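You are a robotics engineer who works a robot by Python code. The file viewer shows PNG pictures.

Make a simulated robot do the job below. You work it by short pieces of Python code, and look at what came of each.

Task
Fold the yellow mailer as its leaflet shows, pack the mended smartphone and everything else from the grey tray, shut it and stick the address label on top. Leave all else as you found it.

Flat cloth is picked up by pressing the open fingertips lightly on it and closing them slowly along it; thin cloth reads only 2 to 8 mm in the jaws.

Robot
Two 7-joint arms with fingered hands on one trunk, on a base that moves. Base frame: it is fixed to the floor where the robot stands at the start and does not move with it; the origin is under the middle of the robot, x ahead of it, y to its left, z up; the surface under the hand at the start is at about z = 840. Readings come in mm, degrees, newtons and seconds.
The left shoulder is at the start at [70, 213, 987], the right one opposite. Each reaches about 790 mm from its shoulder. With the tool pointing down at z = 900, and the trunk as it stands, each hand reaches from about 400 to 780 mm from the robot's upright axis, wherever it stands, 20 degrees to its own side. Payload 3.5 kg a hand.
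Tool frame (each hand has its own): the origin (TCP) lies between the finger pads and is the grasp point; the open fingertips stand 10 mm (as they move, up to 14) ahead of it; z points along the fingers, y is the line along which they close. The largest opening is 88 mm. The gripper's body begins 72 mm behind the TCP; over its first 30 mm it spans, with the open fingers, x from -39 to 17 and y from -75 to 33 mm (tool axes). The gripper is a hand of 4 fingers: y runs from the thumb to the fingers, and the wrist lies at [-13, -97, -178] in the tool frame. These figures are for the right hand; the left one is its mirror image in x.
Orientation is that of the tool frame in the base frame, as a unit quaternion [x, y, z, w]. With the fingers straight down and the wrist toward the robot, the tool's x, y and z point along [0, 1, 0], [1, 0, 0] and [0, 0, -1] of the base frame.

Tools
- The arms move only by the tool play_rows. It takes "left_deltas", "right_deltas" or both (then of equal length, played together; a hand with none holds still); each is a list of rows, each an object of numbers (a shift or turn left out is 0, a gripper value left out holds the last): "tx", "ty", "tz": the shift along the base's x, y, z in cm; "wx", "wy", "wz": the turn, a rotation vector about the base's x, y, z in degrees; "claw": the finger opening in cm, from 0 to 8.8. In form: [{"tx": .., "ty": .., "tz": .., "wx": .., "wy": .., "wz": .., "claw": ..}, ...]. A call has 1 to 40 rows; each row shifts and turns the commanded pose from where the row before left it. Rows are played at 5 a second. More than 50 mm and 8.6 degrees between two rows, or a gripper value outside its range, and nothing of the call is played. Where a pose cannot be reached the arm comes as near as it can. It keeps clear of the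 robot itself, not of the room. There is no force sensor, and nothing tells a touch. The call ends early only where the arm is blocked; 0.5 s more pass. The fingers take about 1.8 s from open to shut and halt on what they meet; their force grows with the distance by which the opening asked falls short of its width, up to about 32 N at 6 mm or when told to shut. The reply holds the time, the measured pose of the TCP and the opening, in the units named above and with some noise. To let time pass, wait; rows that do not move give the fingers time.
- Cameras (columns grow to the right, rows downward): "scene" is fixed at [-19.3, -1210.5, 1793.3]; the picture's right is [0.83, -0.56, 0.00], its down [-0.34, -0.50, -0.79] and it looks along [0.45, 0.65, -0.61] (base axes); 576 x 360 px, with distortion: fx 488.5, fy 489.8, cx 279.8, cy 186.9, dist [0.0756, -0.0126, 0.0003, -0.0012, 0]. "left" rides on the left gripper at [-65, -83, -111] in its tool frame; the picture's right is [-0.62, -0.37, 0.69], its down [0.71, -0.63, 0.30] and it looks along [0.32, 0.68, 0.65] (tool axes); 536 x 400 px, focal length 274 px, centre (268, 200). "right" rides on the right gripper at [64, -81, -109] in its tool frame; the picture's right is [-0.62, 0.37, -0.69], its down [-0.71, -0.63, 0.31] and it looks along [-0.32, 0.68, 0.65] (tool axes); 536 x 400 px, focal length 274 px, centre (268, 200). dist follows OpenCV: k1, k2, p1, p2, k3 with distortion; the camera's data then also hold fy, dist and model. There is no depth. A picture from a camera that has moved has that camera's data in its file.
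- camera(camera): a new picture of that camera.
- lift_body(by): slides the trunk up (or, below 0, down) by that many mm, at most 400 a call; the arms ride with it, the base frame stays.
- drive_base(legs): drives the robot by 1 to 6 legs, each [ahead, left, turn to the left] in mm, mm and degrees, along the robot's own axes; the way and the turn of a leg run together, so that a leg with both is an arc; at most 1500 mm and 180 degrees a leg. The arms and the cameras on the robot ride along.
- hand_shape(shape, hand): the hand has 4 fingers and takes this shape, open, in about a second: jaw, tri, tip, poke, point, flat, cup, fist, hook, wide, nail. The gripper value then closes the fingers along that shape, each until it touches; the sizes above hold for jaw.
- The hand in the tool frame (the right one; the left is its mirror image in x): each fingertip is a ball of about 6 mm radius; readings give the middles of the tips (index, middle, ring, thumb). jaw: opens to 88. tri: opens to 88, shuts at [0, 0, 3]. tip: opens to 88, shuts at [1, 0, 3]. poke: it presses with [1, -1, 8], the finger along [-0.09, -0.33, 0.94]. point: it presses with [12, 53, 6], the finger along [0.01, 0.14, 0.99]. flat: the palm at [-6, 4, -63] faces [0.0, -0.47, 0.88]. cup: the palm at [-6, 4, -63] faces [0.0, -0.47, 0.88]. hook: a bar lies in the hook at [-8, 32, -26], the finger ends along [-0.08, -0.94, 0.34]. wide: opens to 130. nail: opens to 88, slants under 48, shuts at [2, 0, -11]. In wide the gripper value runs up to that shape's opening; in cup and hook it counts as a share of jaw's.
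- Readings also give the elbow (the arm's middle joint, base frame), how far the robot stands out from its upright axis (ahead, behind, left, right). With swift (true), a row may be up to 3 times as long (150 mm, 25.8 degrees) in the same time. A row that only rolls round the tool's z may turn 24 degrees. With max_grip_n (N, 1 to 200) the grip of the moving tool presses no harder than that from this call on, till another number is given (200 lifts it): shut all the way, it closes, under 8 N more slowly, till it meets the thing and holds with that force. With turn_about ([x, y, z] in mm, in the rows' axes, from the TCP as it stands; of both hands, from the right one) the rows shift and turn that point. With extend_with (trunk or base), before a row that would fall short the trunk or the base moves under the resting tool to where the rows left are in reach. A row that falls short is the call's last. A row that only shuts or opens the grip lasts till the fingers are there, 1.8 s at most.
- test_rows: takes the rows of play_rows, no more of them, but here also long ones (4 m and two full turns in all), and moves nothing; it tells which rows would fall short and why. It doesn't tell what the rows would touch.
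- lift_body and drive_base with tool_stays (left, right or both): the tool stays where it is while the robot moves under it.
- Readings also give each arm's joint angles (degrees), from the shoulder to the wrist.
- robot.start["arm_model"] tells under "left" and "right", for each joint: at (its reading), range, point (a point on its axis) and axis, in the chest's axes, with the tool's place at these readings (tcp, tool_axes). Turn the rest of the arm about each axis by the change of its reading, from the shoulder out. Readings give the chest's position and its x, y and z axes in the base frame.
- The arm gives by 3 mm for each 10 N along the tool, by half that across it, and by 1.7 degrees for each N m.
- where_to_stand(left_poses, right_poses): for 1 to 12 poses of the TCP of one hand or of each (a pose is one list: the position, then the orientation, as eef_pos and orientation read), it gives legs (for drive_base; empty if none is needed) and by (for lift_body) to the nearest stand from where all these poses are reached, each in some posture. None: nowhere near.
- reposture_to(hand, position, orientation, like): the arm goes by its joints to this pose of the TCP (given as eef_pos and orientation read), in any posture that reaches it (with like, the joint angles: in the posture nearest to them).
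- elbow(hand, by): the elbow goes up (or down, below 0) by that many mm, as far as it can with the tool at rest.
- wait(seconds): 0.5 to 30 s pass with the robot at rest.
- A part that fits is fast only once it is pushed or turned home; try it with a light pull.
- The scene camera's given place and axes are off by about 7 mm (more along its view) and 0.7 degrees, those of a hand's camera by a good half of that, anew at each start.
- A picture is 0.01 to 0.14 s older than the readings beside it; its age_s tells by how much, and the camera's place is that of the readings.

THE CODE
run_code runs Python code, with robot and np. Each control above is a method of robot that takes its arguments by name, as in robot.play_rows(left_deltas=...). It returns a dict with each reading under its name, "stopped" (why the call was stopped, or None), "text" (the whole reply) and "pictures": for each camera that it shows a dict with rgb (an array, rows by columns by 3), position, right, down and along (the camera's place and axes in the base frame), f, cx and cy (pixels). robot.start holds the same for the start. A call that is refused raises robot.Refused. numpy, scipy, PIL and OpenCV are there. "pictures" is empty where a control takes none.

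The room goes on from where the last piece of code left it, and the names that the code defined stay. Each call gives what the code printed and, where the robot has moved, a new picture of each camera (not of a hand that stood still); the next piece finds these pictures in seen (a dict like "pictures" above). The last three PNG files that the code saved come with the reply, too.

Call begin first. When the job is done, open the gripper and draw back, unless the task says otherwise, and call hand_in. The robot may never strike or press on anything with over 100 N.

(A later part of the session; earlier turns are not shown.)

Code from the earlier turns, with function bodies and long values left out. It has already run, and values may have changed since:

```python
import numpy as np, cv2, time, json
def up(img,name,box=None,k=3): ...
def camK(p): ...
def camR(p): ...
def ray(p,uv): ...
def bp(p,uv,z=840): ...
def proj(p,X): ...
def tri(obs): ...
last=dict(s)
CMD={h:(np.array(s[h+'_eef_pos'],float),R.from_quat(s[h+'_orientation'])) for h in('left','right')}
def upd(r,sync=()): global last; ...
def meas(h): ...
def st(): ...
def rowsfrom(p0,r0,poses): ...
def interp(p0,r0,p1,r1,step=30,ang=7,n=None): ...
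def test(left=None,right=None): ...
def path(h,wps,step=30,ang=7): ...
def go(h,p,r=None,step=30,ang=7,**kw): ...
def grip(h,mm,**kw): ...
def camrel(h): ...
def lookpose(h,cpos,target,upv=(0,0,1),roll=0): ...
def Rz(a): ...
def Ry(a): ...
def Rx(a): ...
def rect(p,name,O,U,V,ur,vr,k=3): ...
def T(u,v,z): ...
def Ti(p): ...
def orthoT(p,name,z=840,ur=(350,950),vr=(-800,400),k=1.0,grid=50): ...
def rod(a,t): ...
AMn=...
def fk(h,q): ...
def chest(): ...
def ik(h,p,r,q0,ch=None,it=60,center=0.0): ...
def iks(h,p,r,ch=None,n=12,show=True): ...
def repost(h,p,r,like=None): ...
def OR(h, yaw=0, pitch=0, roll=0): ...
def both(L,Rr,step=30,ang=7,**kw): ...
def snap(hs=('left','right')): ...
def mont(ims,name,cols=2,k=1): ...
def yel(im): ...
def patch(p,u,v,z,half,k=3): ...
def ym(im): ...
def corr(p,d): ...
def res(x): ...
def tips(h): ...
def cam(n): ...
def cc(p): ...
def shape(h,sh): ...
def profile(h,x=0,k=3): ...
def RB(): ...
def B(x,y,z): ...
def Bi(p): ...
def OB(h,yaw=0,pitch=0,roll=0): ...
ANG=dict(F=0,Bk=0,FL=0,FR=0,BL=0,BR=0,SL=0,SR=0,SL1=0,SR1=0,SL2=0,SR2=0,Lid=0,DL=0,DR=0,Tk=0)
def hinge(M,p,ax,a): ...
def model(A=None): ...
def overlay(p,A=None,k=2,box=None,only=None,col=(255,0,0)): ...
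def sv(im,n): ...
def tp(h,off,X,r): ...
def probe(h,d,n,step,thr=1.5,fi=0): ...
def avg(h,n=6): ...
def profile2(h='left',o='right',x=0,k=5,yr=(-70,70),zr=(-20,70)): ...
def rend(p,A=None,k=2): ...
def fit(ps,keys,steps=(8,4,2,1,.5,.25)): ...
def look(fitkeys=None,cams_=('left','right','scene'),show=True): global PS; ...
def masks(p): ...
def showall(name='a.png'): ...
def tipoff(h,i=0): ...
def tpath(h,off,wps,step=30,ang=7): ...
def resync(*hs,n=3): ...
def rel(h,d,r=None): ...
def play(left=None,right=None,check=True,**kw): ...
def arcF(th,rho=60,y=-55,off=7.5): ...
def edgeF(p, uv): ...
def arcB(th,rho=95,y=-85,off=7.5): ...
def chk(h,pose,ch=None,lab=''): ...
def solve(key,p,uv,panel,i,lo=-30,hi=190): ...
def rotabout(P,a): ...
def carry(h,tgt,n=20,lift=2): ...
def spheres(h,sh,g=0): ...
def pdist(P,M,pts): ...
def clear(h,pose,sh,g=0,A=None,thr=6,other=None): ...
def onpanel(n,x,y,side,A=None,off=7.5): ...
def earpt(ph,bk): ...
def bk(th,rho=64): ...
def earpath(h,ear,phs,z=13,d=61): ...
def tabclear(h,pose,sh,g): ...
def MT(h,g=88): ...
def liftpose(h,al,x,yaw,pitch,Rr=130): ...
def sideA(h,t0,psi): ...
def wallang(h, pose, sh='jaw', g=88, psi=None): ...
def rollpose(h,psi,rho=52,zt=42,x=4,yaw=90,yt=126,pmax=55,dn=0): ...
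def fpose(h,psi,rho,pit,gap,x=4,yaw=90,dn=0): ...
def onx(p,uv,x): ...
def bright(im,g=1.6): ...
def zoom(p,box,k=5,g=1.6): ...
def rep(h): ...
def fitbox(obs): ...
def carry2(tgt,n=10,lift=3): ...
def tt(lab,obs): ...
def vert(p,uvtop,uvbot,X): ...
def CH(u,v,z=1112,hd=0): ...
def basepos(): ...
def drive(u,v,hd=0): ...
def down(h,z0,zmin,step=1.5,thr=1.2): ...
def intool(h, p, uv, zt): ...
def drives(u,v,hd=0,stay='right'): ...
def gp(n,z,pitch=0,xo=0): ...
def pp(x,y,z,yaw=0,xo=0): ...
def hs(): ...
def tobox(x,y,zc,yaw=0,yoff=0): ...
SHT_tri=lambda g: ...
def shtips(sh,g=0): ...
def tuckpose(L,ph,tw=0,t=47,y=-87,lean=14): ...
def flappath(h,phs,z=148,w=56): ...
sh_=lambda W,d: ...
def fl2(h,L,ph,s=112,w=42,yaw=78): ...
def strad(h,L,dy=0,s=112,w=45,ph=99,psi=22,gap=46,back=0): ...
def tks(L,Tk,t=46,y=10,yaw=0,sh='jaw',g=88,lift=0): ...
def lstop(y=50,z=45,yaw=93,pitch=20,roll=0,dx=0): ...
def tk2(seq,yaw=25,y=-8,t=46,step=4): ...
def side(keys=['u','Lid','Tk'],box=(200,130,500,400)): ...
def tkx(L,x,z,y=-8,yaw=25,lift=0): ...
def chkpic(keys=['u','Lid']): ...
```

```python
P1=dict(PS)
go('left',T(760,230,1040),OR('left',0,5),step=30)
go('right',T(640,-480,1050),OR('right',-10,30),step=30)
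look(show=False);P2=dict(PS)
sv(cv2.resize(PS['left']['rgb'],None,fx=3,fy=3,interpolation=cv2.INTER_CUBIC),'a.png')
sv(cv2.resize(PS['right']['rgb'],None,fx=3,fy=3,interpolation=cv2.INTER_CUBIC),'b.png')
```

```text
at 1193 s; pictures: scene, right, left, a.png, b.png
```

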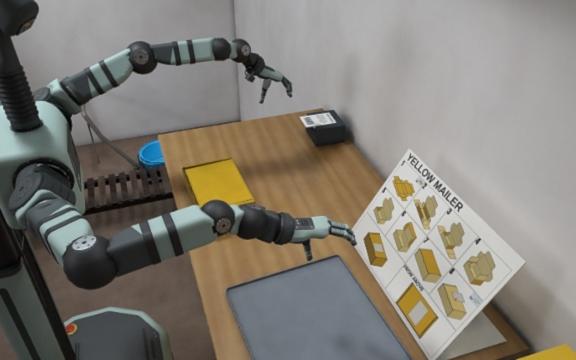

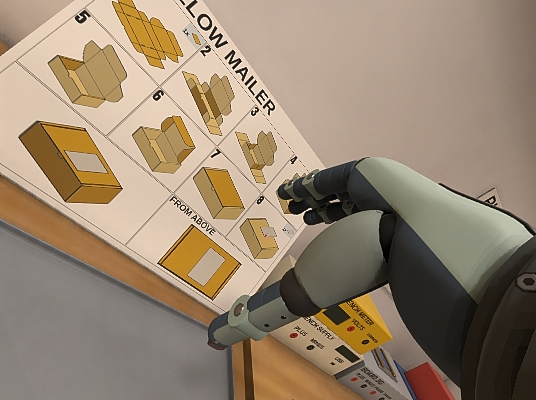

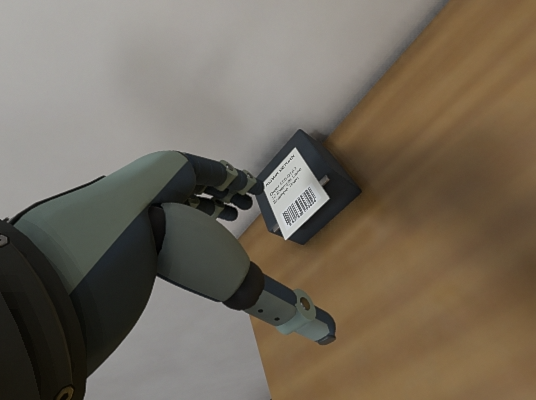

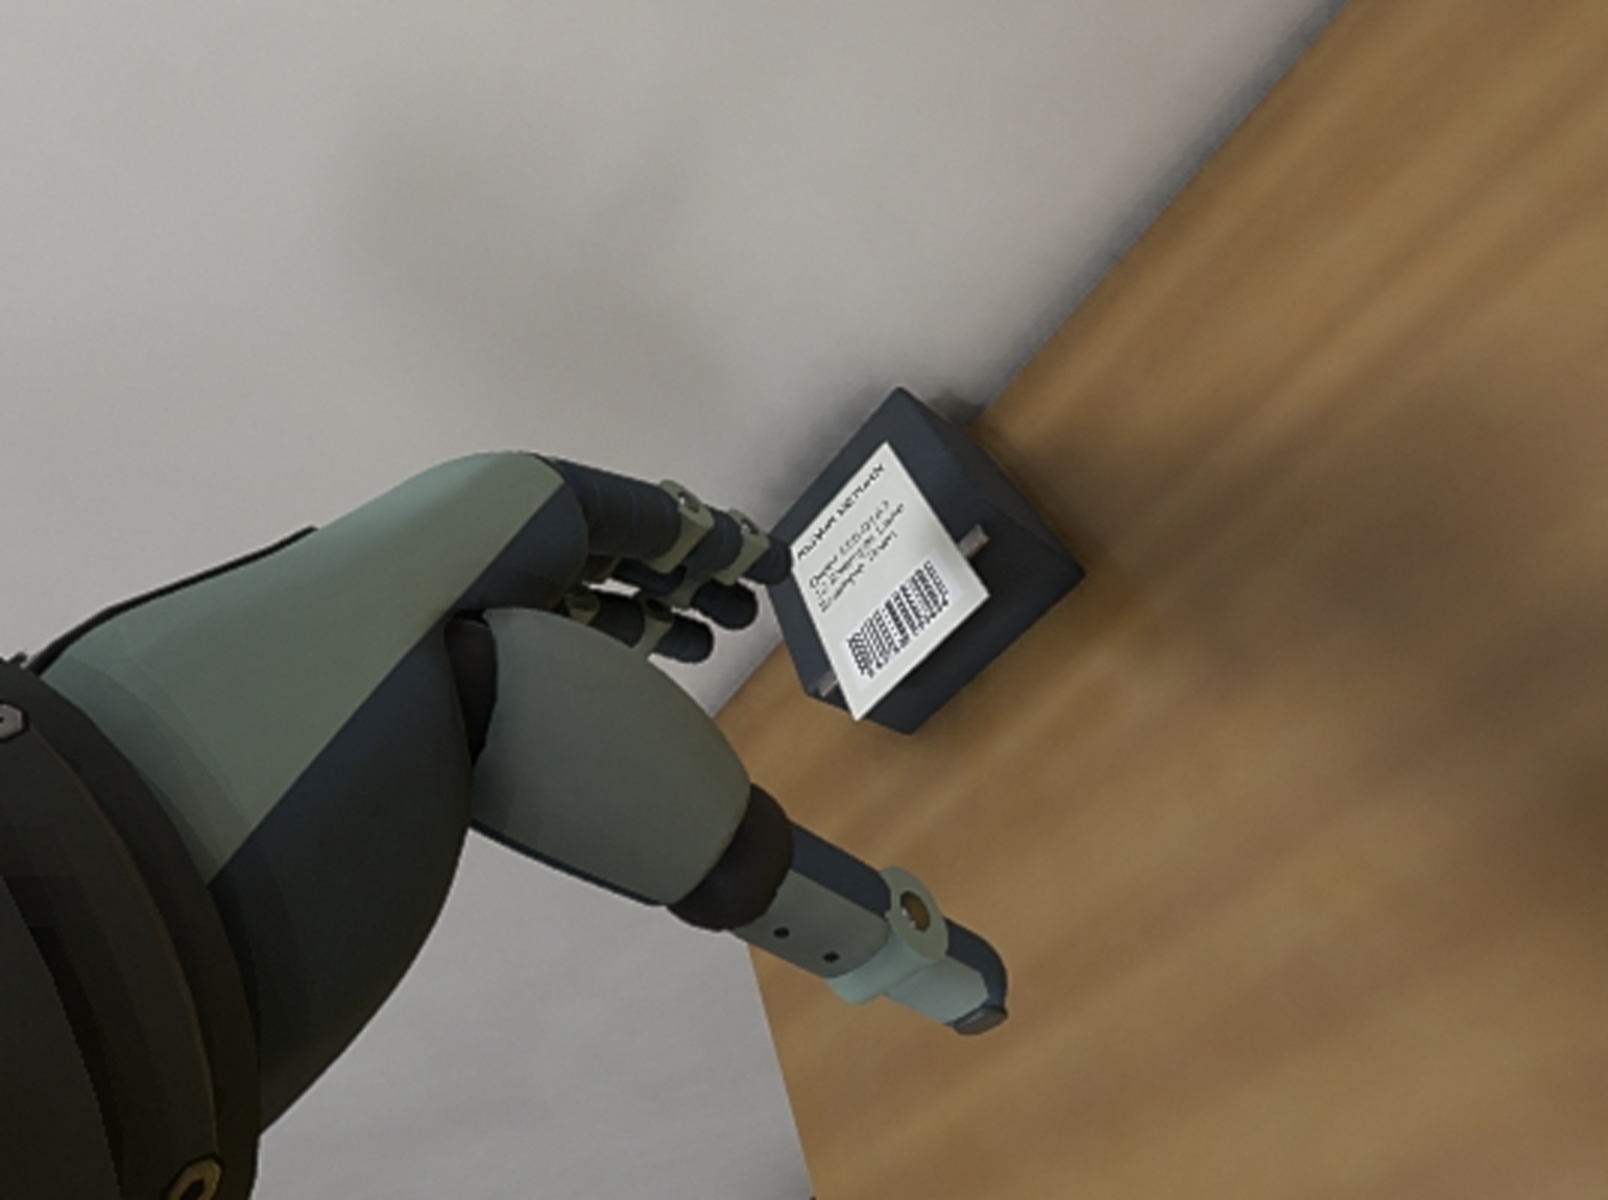

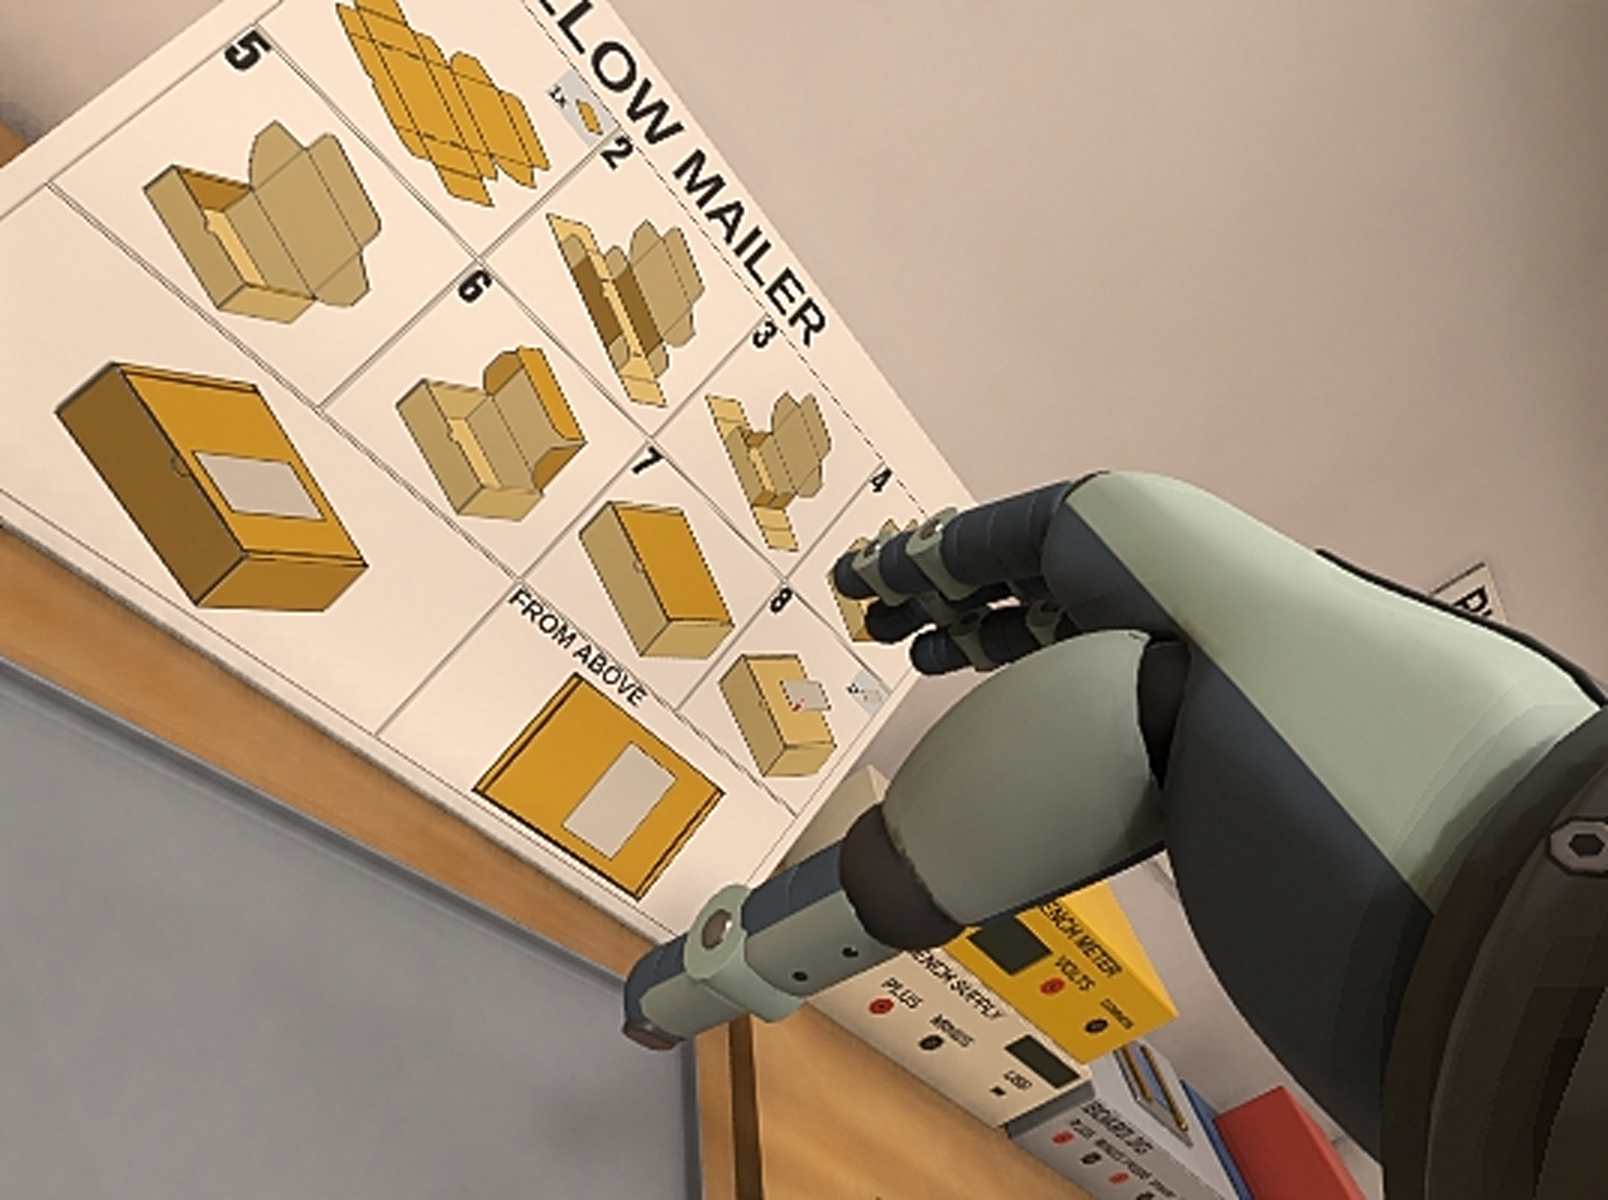

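```python
H=cv2.getPerspectiveTransform(np.float32([(577,673),(725,791),(641,900),(473,790)]),np.float32([(78.7,119.5),(78.7,-119.5),(-78.7,-119.5),(-78.7,119.5)]))
Lb=cv2.perspectiveTransform(np.float32([[(632,742),(676,778),(612,860),(563,826)]]),H)[0];print(Lb,Lb.mean(0))
def px(uv,k,o=(0,0),ox=0): return ((uv[0]-ox+.5)/k-.5+o[0],(uv[1]+.5)/k-.5+o[1])
a=[(566,487),(638,413),(617,349),(559,408)];b=[(857,720),(989,595),(887,443),(787,549)];c=[(1228,235),(1303,357),(1641,303),(1562,190)]
for i in range(4):
    X,e=tri([(P1['left'],px(a[i],2)),(P2['left'],px(b[i],3)),(P1['scene'],px(c[i],11,(285,95),1072))]);X2,e2=tri([(P1['left'],px(a[i],2)),(P2['left'],px(b[i],3))])
    print(i,np.round(Ti(X),1),np.round(e,1),np.round(Ti(X2),1),np.round(e2,1))
for uv in[(1083,573),(908,734)]: print('foot',Ti(bp(P2['left'],px(uv,3),840)))
for z in(905,910,915):
    print(z,[np.round(Ti(bp(P2['left'],px(uv,3),z))).tolist() for uv in[(898,388),(1003,517),(808,692),(985,535),(822,688)]])
```

```text
[[ 56.8  17.5]
 [ 55.1 -55.4]
 [-60.  -56.9]
 [-59.1  16.6]] [ -1.8 -19.6]
0 [876.5 296.1 913.3] [0.6 0.8 0.2] [874.  294.8 915.4] [0.5 0.5]
1 [873.3 218.8 912.6] [2.2 1.7 0.8] [866.7 217.5 919.1] [1.  1.2]
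2 [989.7 213.7 911.2] [0.7 0.3 0.4] [986.1 213.3 913.8] [0.1 0.2]
3 [994.8 289.6 912.6] [0.7 0.2 0.4] [991.3 288.6 915.1] [0.3 0.3]
foot [905.9 197.6 840. ]
foot [911.4 315.2 840. ]
905 [[1022.0, 193.0, 905.0], [903.0, 198.0, 905.0], [918.0, 318.0, 905.0], [904.0, 208.0, 905.0], [913.0, 311.0, 905.0]]
910 [[1015.0, 192.0, 910.0], [898.0, 197.0, 910.0], [913.0, 315.0, 910.0], [899.0, 207.0, 910.0], [908.0, 308.0, 910.0]]
915 [[1007.0, 192.0, 915.0], [893.0, 196.0, 915.0], [907.0, 312.0, 915.0], [894.0, 206.0, 915.0], [903.0, 305.0, 915.0]]
at 1193 s; pictures: none, as the robot has not moved
```

```python
go('right',T(520,-380,1050),OR('right',0,15),step=30)
st();print(last['text'][-400:])
```

```text
left [ 793.2   23.5 1041.6] err [-0.4 -2.   1.6] 0.4 gap 85.0 jaw q [116.1, 7.7, 24.8, 35.0, 26.5, -35.0, -30.6] elb [405.3, 139.4, 1223.7]
right [ 405.  -501.9 1049.4] err [ 1.1 -0.3 -0.6] 0.3 gap 88.2 jaw q [139.7, 79.9, 64.1, 114.2, 64.2, 11.5, -58.3] elb [8.5, -522.1, 1165.3]
t 1194.6 base [5.2, -5.7, -15.1] chest [12.3, -7.1, 1121.5]
[139.7, 79.9, 64.1, 114.2, 64.2, 11.5, -58.3]
right_elbow: [8.5, -522.1, 1165.3]
right joints allow a turn about the tool's z of: [250.0, -210.0]
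trunk travel left (down, up): [-683.0, 157.0]
robot x, y, heading: [5.2, -5.7, -15.1]
stands out: [811.0, 265.0, 304.0, 567.0]
chest position: [12.3, -7.1, 1121.5]
chest axes: [[0.9665, -0.2565, -0.0019], [0.2565, 0.9665, 0.0008], [0.0017, -0.0013, 1.0]]
at 1195 s; pictures: scene, right
```

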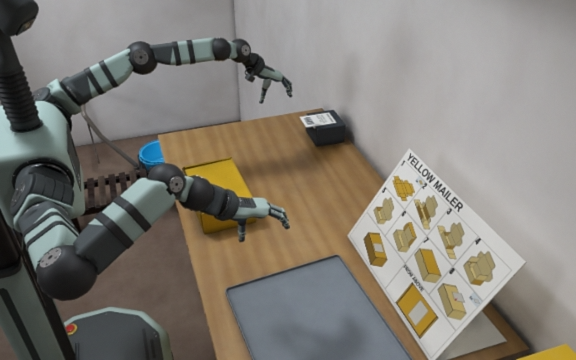

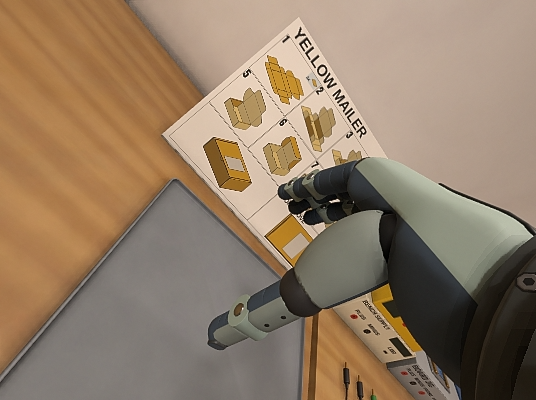

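```python
def lpose(u,v,z,pitch,yaw=2.8): return tp('left',[0,0,3],T(u,v,z),OR('left',yaw,pitch))
def chk2(h,pose,ch,lab=''):
    o=iks(h,*pose,ch=ch,n=6,show=False)
    print(lab,[(np.round(q).astype(int).tolist(),round(m),'elb',np.round(Ti(p[3])).astype(int).tolist(),'wr',np.round(Ti(p[5])).astype(int).tolist()) for q,m,p in o[:1]])
for bu,cz in((6,1120),(55,1120),(55,1050),(55,1000),(6,1030)):
    for pit in(55,62): chk2('left',lpose(890,257,913,pit),CH(bu+6,-4,cz),f'pick {bu} {cz} {pit}')
for bu,bv,cz in((6,-4,1120),(-100,-4,1120),(-150,-100,1120),(-150,-100,1050),(-200,-150,1100),(-200,-100,1000)):
    for pit in(62,80): chk2('left',lpose(455,-21,935,pit,0),CH(bu+6,bv,cz),f'place {bu} {bv} {cz} {pit}')
    chk2('right',(T(530,-21,925),OR('right',60,10)),CH(bu+6,bv,cz),'   right')
```

```text
pick 6 1120 55 []
pick 6 1120 62 []
pick 55 1120 55 [([79, 0, -40, 19, 7, 31, 43], 17, 'elb', [415, 228, 1039], 'wr', [687, 279, 937])]
pick 55 1120 62 []
pick 55 1050 55 [([97, 14, 13, 39, -17, 29, -23], 37, 'elb', [419, 274, 1055], 'wr', [687, 279, 937])]
pick 55 1050 62 [([94, 10, 1, 35, -16, 39, -10], 33, 'elb', [422, 259, 1039], 'wr', [686, 280, 912])]
pick 55 1000 55 [([98, 25, 46, 45, -16, 19, -56], 43, 'elb', [406, 315, 1015], 'wr', [687, 279, 937])]
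pick 55 1000 62 [([93, 24, 46, 41, -25, 23, -58], 39, 'elb', [408, 311, 992], 'wr', [686, 280, 912])]
pick 6 1030 55 []
pick 6 1030 62 []
place 6 -4 1120 62 [([-1, -3, 116, 121, -62, 4, 150], 20, 'elb', [89, 170, 824], 'wr', [250, -8, 934])]
place 6 -4 1120 80 [([-2, 1, 119, 110, -55, -19, 163], 9, 'elb', [82, 191, 822], 'wr', [260, -8, 871])]
   right [([117, 30, 52, 104, 16, -4, -71], 40, 'elb', [326, -345, 1223], 'wr', [478, -137, 1083])]
place -100 -4 1120 62 [([98, 2, 47, 107, 7, 106, -41], 9, 'elb', [270, 200, 1142], 'wr', [250, -8, 934])]
place -100 -4 1120 80 [([9, -6, 133, 93, -45, -16, 171], 1, 'elb', [40, 159, 833], 'wr', [260, -8, 871])]
   right [([109, 19, 52, 72, 13, -23, -74], 42, 'elb', [252, -289, 1195], 'wr', [478, -137, 1083])]
place -150 -100 1120 62 [([111, 2, 20, 108, -19, 96, -39], 19, 'elb', [211, 115, 1197], 'wr', [250, -8, 934])]
place -150 -100 1120 80 [([39, 20, 98, 87, -77, 10, -156], 7, 'elb', [108, 188, 897], 'wr', [260, -8, 871])]
   right [([99, -7, 43, 33, 5, -38, -61], 16, 'elb', [215, -257, 1144], 'wr', [478, -137, 1083])]
place -150 -100 1050 62 [([120, 9, 25, 114, -26, 92, -53], 23, 'elb', [192, 148, 1171], 'wr', [250, -8, 934])]
place -150 -100 1050 80 [([45, 23, 98, 99, -77, 19, -165], 7, 'elb', [129, 204, 853], 'wr', [260, -8, 871])]
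   right [([107, -7, 43, 33, 6, -44, -56], 16, 'elb', [209, -256, 1111], 'wr', [478, -137, 1083])]
place -200 -150 1100 62 [([112, 6, 11, 100, -41, 84, -52], 29, 'elb', [158, 90, 1182], 'wr', [250, -8, 934])]
place -200 -150 1100 80 [([105, -5, 5, 91, -15, 104, -20], 11, 'elb', [166, 37, 1146], 'wr', [260, -8, 871])]
   right []
place -200 -100 1000 62 [([115, 22, 41, 106, -25, 78, -70], 37, 'elb', [139, 205, 1097], 'wr', [250, -8, 934])]
place -200 -100 1000 80 [([119, -2, 16, 99, -21, 98, -36], 17, 'elb', [145, 94, 1119], 'wr', [260, -8, 871])]
   right []
at 1195 s; pictures: none, as the robot has not moved
```

```python
print(AMn['left']['rng'].tolist())
def best(h,pose,ch,q0s):
    out=[]
    for q0 in q0s:
        q,e,pts=ik(h,*pose,q0,ch,center=0.5);m=AMn[h]['rng']
        if e<3: out.append((round(np.minimum(q-m[:,0],m[:,1]-q).min()),np.round(q).astype(int).tolist(),np.round(Ti(pts[3])).astype(int).tolist()))
    return max(out) if out else None
Q=[[95,20,40,60,-20,40,-50],[115,22,41,106,-25,78,-70],[60,30,60,100,-60,40,-100]]
for yaw in(0,20,35):
  for bu,bv,cz in((-60,-60,1000),(-120,-60,1000),(-120,-120,950),(-180,-100,980),(-240,-120,980)):
    print('place',yaw,bu,bv,cz,best('left',lpose(455,-21,935,80,yaw),CH(bu+6,bv,cz),Q))
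  for bu,bv,cz in((55,0,1000),(55,120,1000),(80,120,1000)):
    print('pick',yaw,bu,bv,cz,best('left',lpose(890,257,913,62,yaw),CH(bu+6,bv,cz),Q))
sv(orthoT(cam('scene'),'tmp.png',z=0,ur=(-600,500),vr=(-800,900),k=0.6,grid=100) if False else cv2.resize(cam('scene')['rgb'],None,fx=2,fy=2),'a.png')
```

```text
[[-66.0, 170.0], [-23.0, 147.0], [-147.0, 147.0], [2.0, 144.0], [-84.0, 84.0], [-115.0, 115.0], [-172.0, 172.0]]
place 0 -60 -60 1000 None
place 0 -120 -60 1000 (3, [116, 6, 40, 114, 15, 112, -26], [231, 166, 1106])
place 0 -120 -120 950 (9, [129, 13, 33, 123, 14, 106, -21], [196, 144, 1114])
place 0 -180 -100 980 (16, [123, 3, 25, 106, 1, 99, -25], [156, 117, 1118])
place 0 -240 -120 980 (24, [119, 1, 14, 91, -28, 89, -42], [107, 92, 1095])
pick 0 55 0 1000 (42, [97, 22, 37, 44, -22, 30, -50], [412, 305, 1007])
pick 0 55 120 1000 (35, [93, 12, 53, 44, -16, 37, -62], [424, 374, 995])
pick 0 80 120 1000 (41, [96, 18, 53, 58, -19, 44, -67], [443, 402, 1009])
place 20 -60 -60 1000 (7, [47, 36, 94, 127, -68, 20, -165], [204, 302, 825])
place 20 -120 -60 1000 (16, [61, 35, 85, 113, -68, 24, -148], [180, 299, 871])
place 20 -120 -120 950 (20, [74, 48, 79, 120, -64, 29, -137], [163, 294, 883])
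place 20 -180 -100 980 (20, [77, 38, 73, 101, -64, 27, -125], [135, 275, 915])
place 20 -240 -120 980 (24, [85, 34, 64, 84, -60, 26, -106], [92, 237, 942])
pick 20 55 0 1000 (13, [78, 19, 104, 15, -12, -27, -99], [413, 285, 946])
pick 20 55 120 1000 (26, [86, 14, 56, 28, -29, 4, -62], [420, 380, 961])
pick 20 80 120 1000 (45, [93, 22, 51, 48, -32, 15, -65], [438, 421, 992])
place 35 -60 -60 1000 (20, [65, 47, 78, 124, -61, 14, -137], [213, 350, 898])
place 35 -120 -60 1000 (24, [74, 42, 72, 109, -60, 15, -123], [180, 332, 924])
place 35 -120 -120 950 (29, [86, 54, 68, 115, -55, 14, -112], [147, 318, 922])
place 35 -180 -100 980 (28, [83, 43, 68, 96, -56, 11, -105], [126, 295, 937])
place 35 -240 -120 980 (29, [84, 37, 66, 76, -55, 6, -91], [85, 248, 941])
pick 35 55 0 1000 None
pick 35 55 120 1000 None
pick 35 80 120 1000 (22, [80, 17, 83, 24, -25, -26, -80], [440, 392, 943])
at 1195 s; pictures: a.png
```

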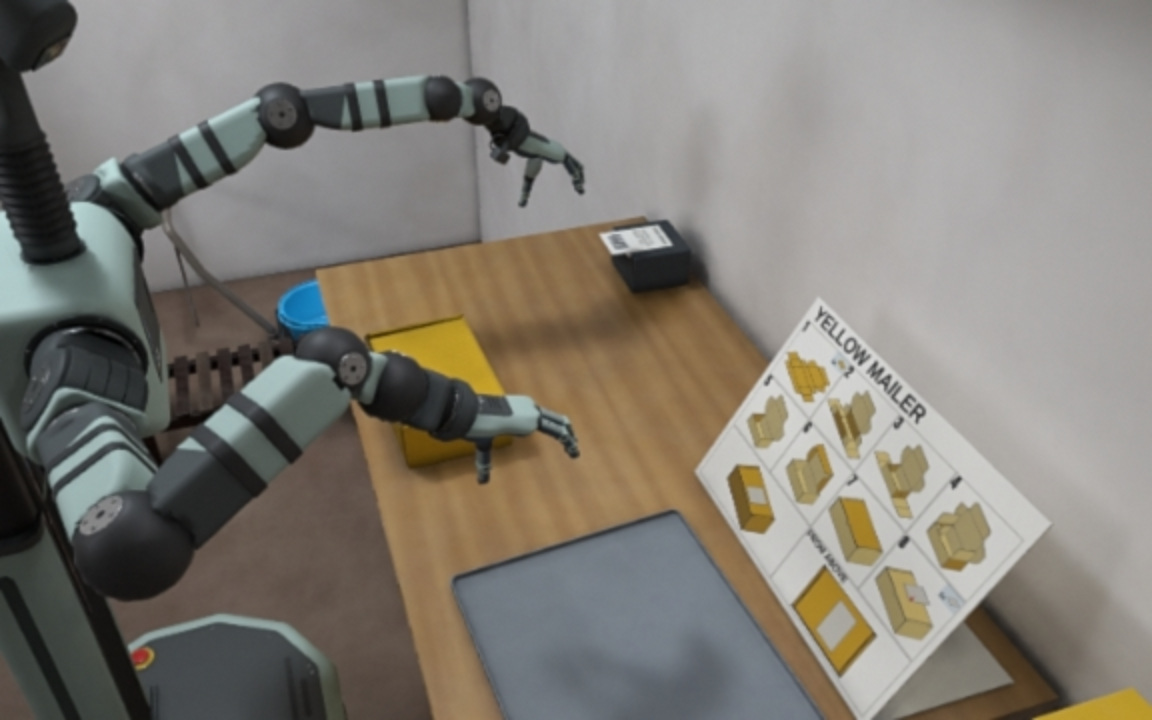

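```python
both([(T(680,257,1080),OR('left',2.8,40))],[(T(500,-380,1120),OR('right',0,25))],step=30)
upd(robot.lift_body(by=-100),('left','right'))
drive(56,0,0)
shape('left','tri');grip('left',32)
resync('left','right',n=2)
go('left',*lpose(800,257,945,60),step=20)
look(show=False);P3=dict(PS)
sv(cv2.resize(PS['left']['rgb'],None,fx=3,fy=3,interpolation=cv2.INTER_CUBIC),'a.png');st()
```

```text
base [60.1  2.5  0.2]
left tri [[-6.9, 50.1, 1.9], [8.3, 50.4, 3.5], [21.4, -6.2, -42.5], [-0.1, -50.3, 1.5]] 85.1
resync left [ 0.1 -0.1  0. ] 0.0
resync right [ 0.   0.  -0.1] 0.0
left [836.1  40.3 946.8] err [-0.7 -1.7  0.3] 0.1 gap 32.4 tri q [117.7, 29.8, 19.0, 82.8, -31.8, 45.8, -54.1] elb [449.3, 246.7, 1118.4]
right [ 435.8 -503.7 1020.8] err [0.1 0.  0. ] 0.0 gap 88.2 jaw q [143.9, 84.8, 74.3, 119.7, 69.6, 12.2, -57.2] elb [35.3, -531.0, 1060.1]
t 1204.9 base [58.8, -13.1, -14.8] chest [59.9, -15.5, 1022.7]
at 1205 s; pictures: scene, right, left, a.png
```

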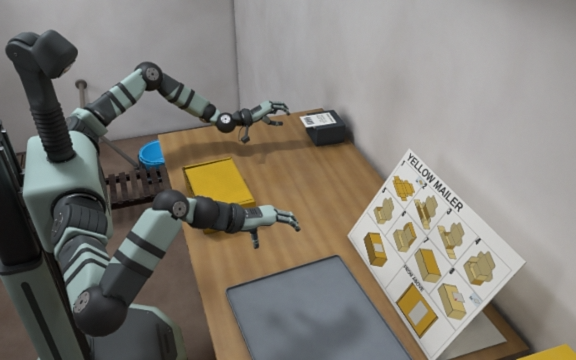

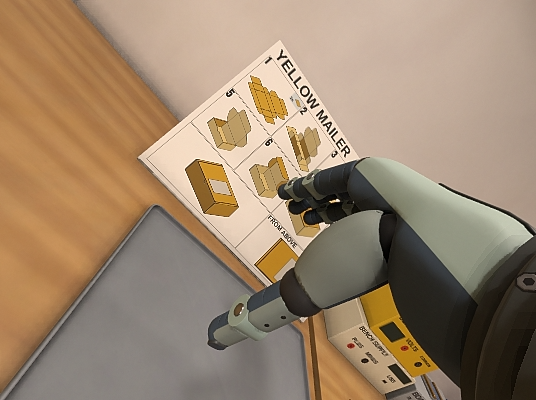

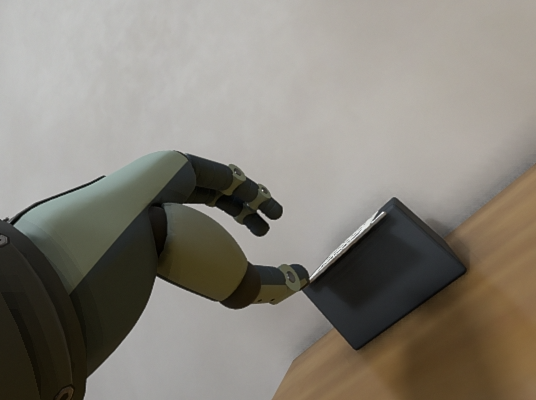

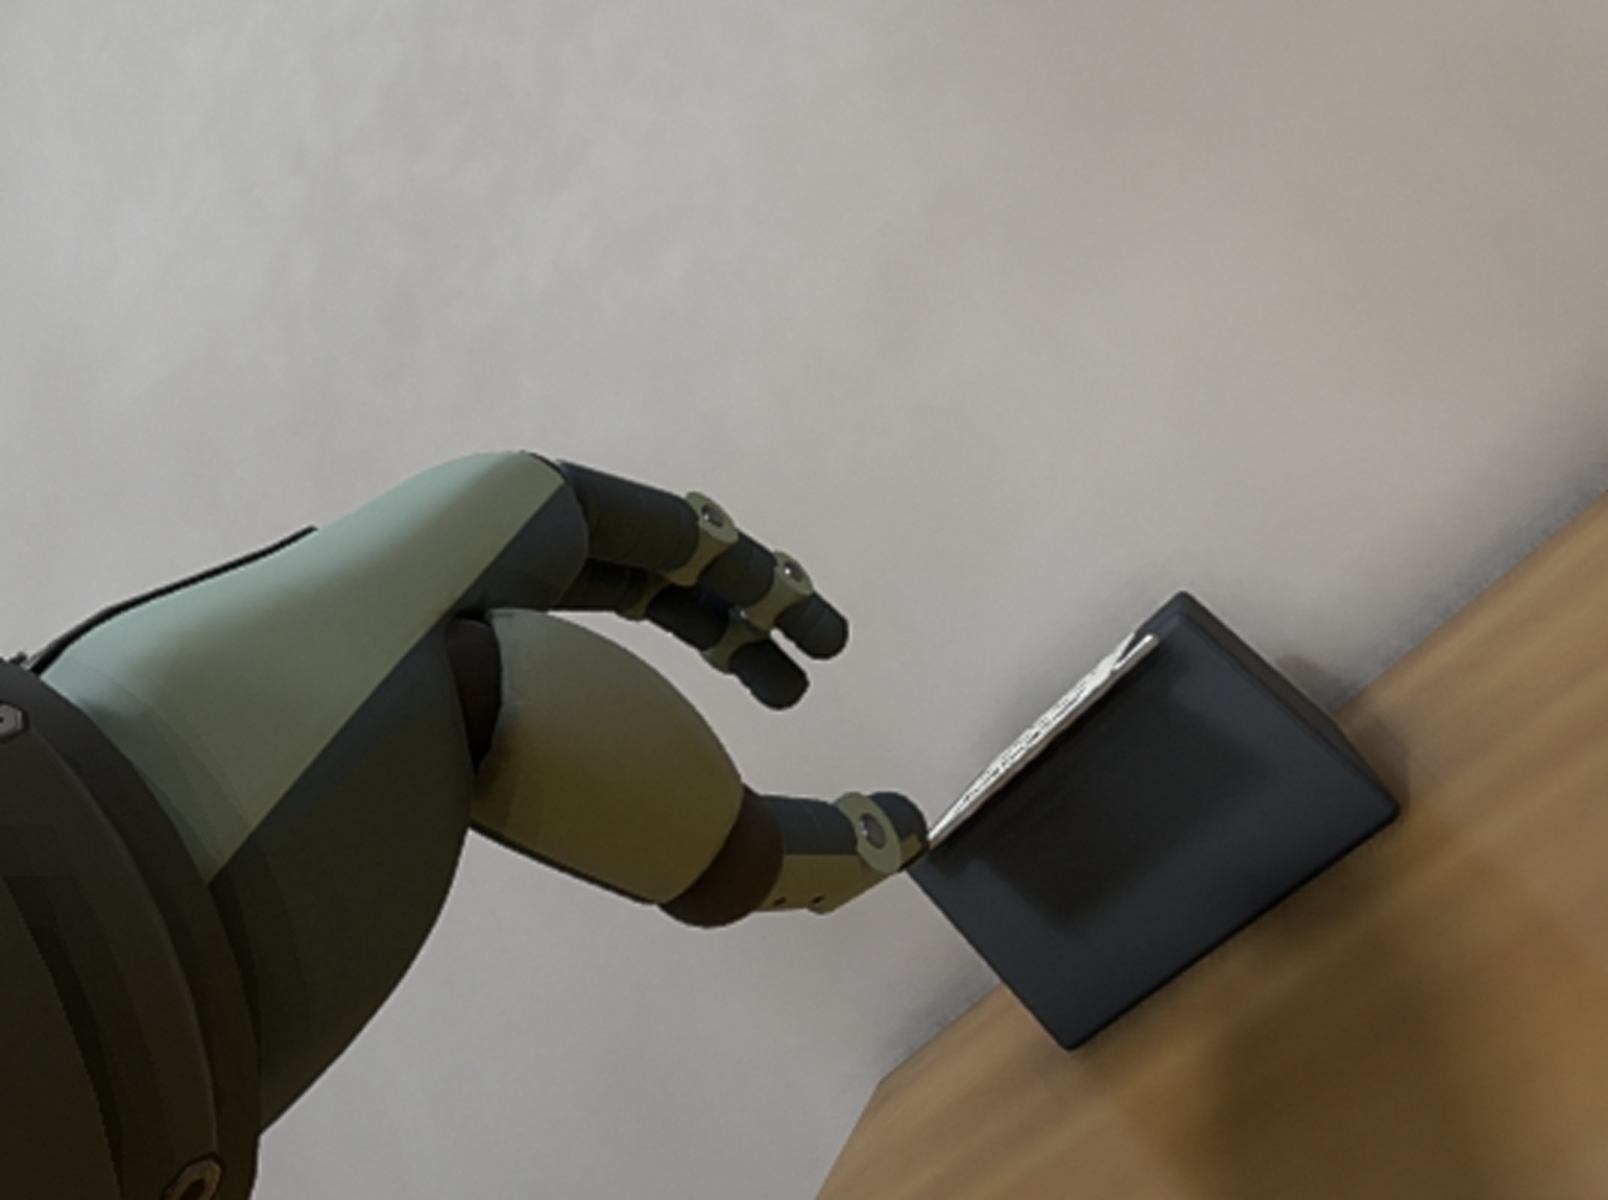

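```python
d=[(926,843),(1112,672),(1135,633)]
for i in range(3):
    X,e=tri([(P1['left'],px(a[i],2)),(P2['left'],px(b[i],3)),(P1['scene'],px(c[i],11,(285,95),1072)),(P3['left'],px(d[i],3))]);print(i,np.round(Ti(X),1),np.round(e,1))
for uv in[(1400,810),(1069,1051)]: print('foot',Ti(bp(P3['left'],px(uv,3),840)))
for pit in(58,62,66):
    ps=lpose(890,257,912,pit);P,rad,lab=spheres('left','tri',0);W=Ti(ps[0]+ps[1].apply(P));i=np.argsort(W[:,2]-rad)[:1]
    print(pit,[(lab[j],np.round(W[j]).tolist(),round(W[j,2]-rad[j]-840)) for j in i],[(l,round(min(W[j,2]-rad[j]-840 for j in range(len(lab)) if lab[j]==l))) for l in('cam','brk')]);chk2('left',ps,None)
sv(zoom(P3['left'],(280,170,420,310),k=8,g=1.5),'a.png')
```

```text
0 [874.5 292.9 915.7] [1.  2.1 0.3 3.7]
1 [872.1 218.5 914.3] [1.5 1.8 1.1 3.2]
2 [988.  213.4 913.4] [0.2 0.6 0.8 3.3]
foot [910.7 197.8 840. ]
foot [916.7 318.2 840. ]
58 [('cam', [725.0, 191.0, 897.0], 42)] [('cam', 42), ('brk', 52)]
 [([92, 23, 46, 41, -21, 22, -56], 39, 'elb', [410, 312, 1012], 'wr', [686, 280, 926])]
62 [('cam', [727.0, 191.0, 886.0], 31)] [('cam', 31), ('brk', 41)]
 [([89, 22, 45, 37, -27, 23, -57], 35, 'elb', [410, 307, 997], 'wr', [686, 280, 911])]
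66 [('wrist', [686.0, 280.0, 897.0], 19)] [('cam', 20), ('brk', 30)]
 [([96, 9, 2, 37, -17, 43, -12], 32, 'elb', [422, 263, 1023], 'wr', [686, 280, 897])]
at 1205 s; pictures: a.png
```

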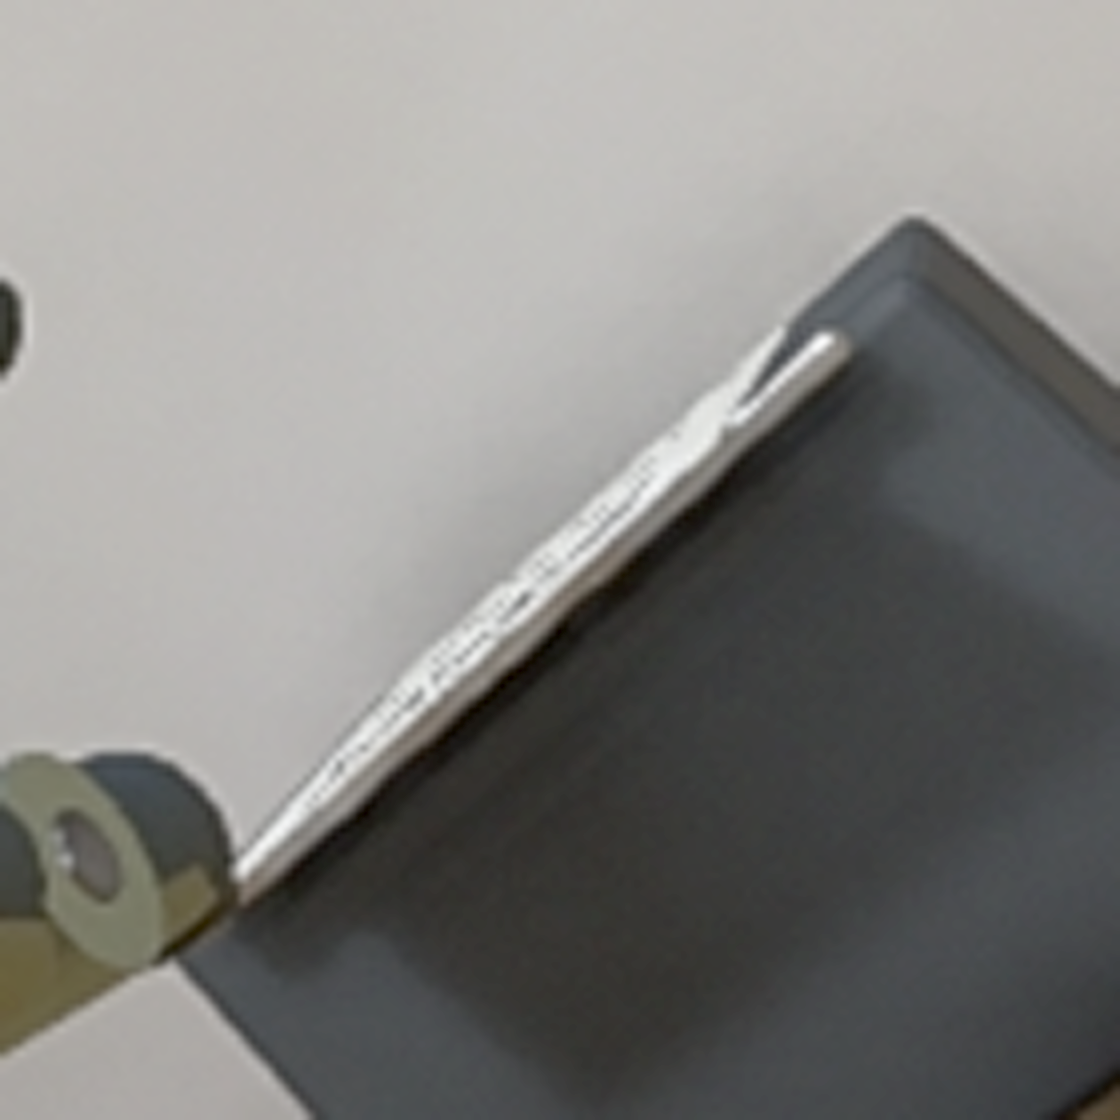

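```python
go('left',*lpose(850,256,917,63),step=15)
P4={'left':cam('left'),'scene':cam('scene')}
def lablines(p,C,k=5,box=None):
    im=cv2.resize(p['rgb'],None,fx=k,fy=k,interpolation=cv2.INTER_CUBIC);im=bright(im,1.3)
    for q in C:
        uv=proj(p,q)[0];cv2.circle(im,tuple(np.round((uv+.5)*k-.5).astype(int)),4,(255,0,0),1)
    return im[box[1]*k:box[3]*k,box[0]*k:box[2]*k] if box else im
LC=[T(875,294,914),T(872,218,914),T(988,213,913),T(992,289,913)]
sv(np.hstack([lablines(P4['left'],LC,4,(180,100,430,350)),zoom(P4['scene'],(230,70,355,195),k=8,g=1.1)]),'a.png');st();print(Ti(tips('left')))
```

```text
left [884.9  27.1 917.6] err [ 0.2 -1.  -0.8] 0.3 gap 32.4 tri q [104.2, 23.6, 22.0, 61.3, -31.4, 42.1, -47.2] elb [471.2, 209.4, 1062.0]
right [ 435.8 -503.8 1020.7] err [ 0.1 -0.1 -0.1] 0.0 gap 88.2 jaw q [143.9, 84.8, 74.3, 119.7, 69.6, 12.2, -57.2] elb [31.9, -528.9, 1059.4]
t 1206.1 base [58.8, -13.1, -14.8] chest [59.9, -15.6, 1022.7]
[[859.7 246.5 936.3]
 [859.9 262.5 934.9]
 [804.8 278.5 932.7]
 [838.8 255.3 896.5]]
at 1206 s; pictures: scene, left, a.png
```

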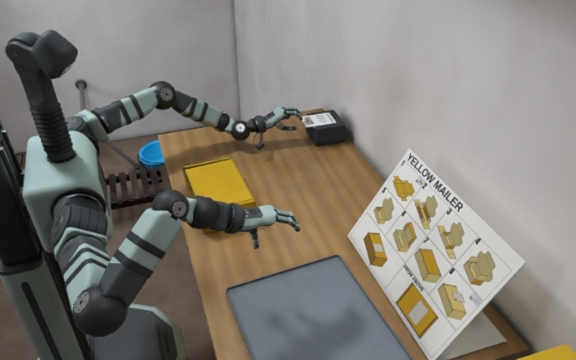

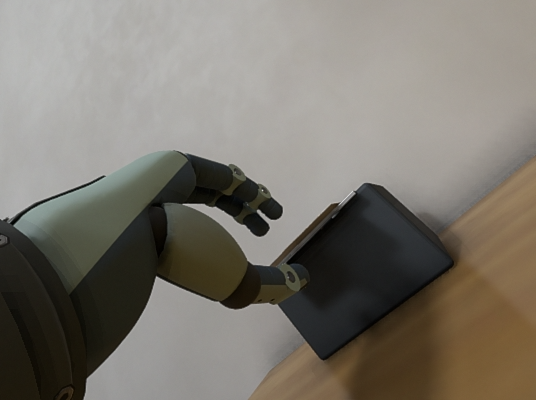

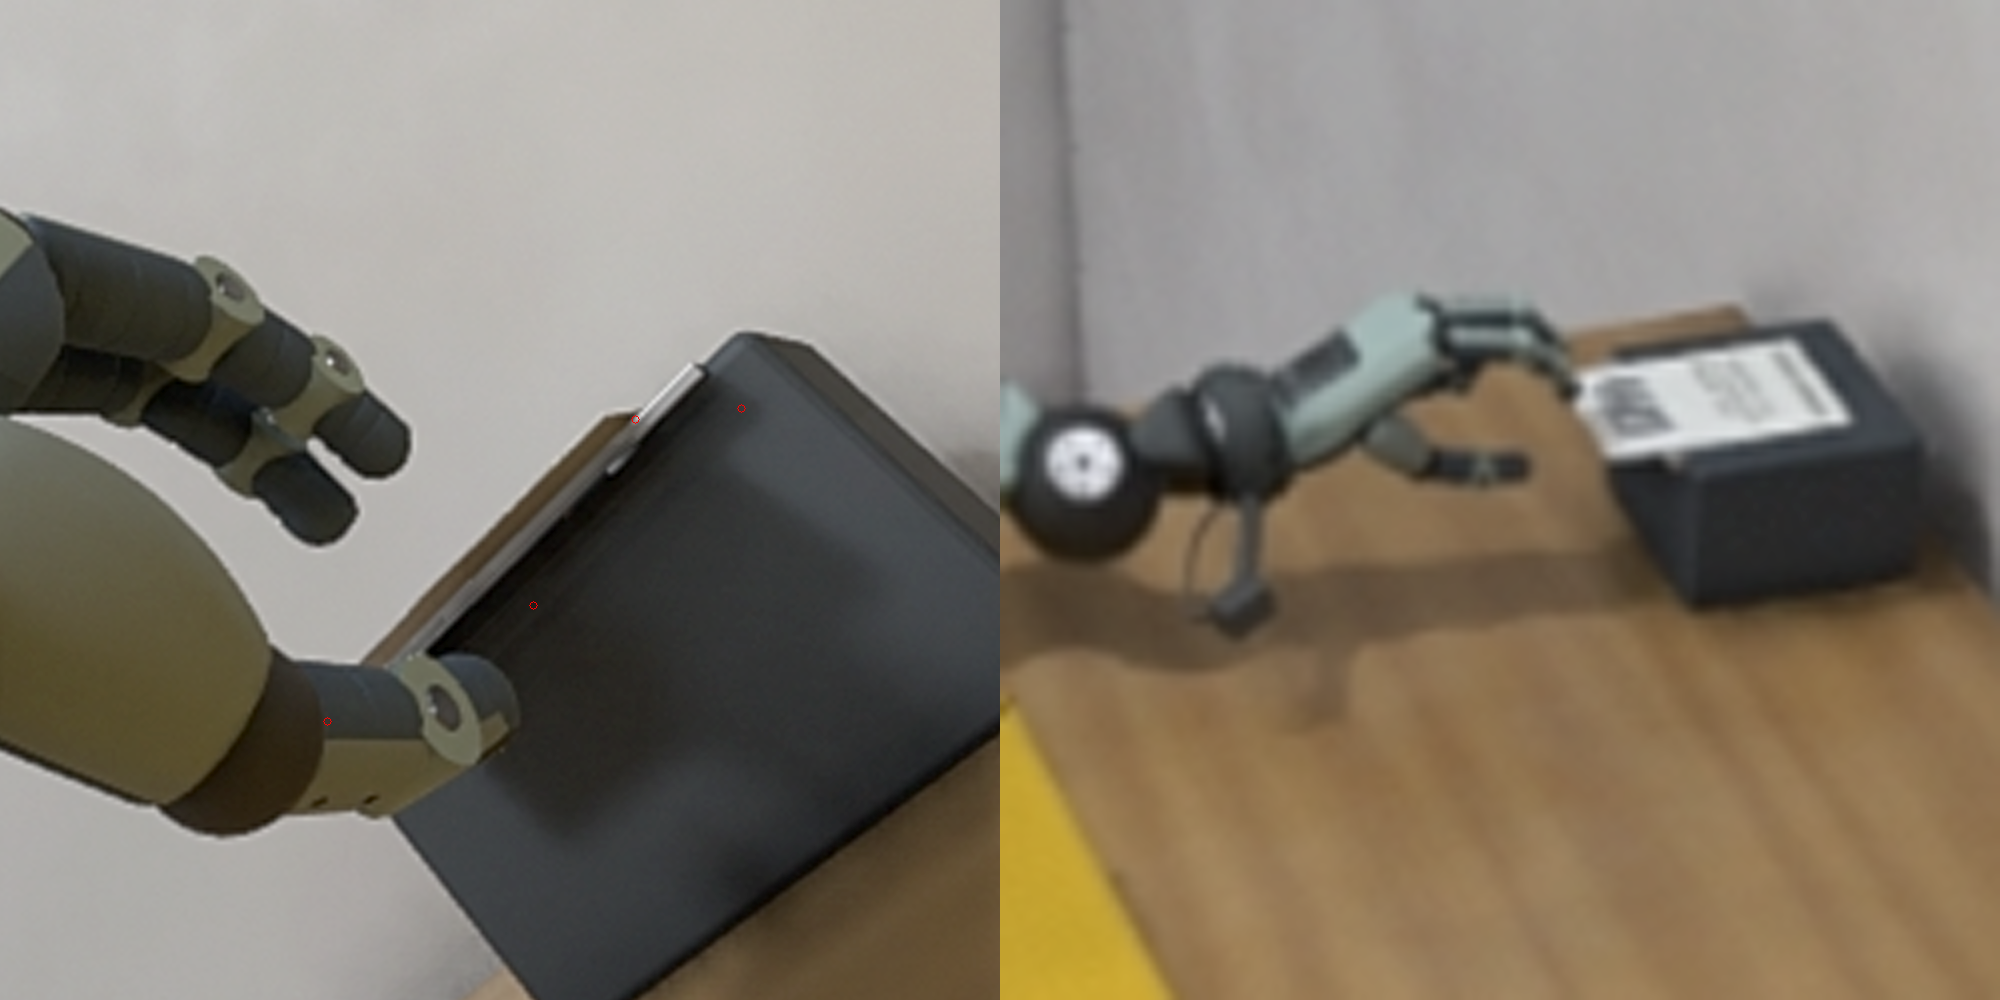

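```python
go('left',*lpose(891,257,915.5,63),step=6)
P5={'left':cam('left'),'scene':cam('scene')}
sv(np.hstack([lablines(P5['left'],LC,4,(180,100,430,350)),zoom(P5['scene'],(230,70,355,195),k=8,g=1.1)]),'a.png');st();print(Ti(tips('left')))
```

```text
left [923.7  17.6 916.9] err [-0.9 -0.9  0. ] 0.3 gap 32.4 tri q [94.8, 17.7, 25.5, 38.9, -24.9, 32.0, -38.6] elb [475.2, 176.9, 1017.9]
right [ 435.6 -503.9 1020.8] err [-0.1 -0.2  0. ] 0.0 gap 88.2 jaw q [143.9, 84.8, 74.3, 119.7, 69.6, 12.2, -57.2] elb [31.9, -528.9, 1059.4]
t 1207.9 base [58.8, -13.1, -14.8] chest [59.8, -15.6, 1022.6]
[[899.7 247.4 935.6]
 [899.8 263.4 934.2]
 [844.7 279.3 932. ]
 [878.7 256.1 895.8]]
at 1208 s; pictures: scene, left, a.png
```

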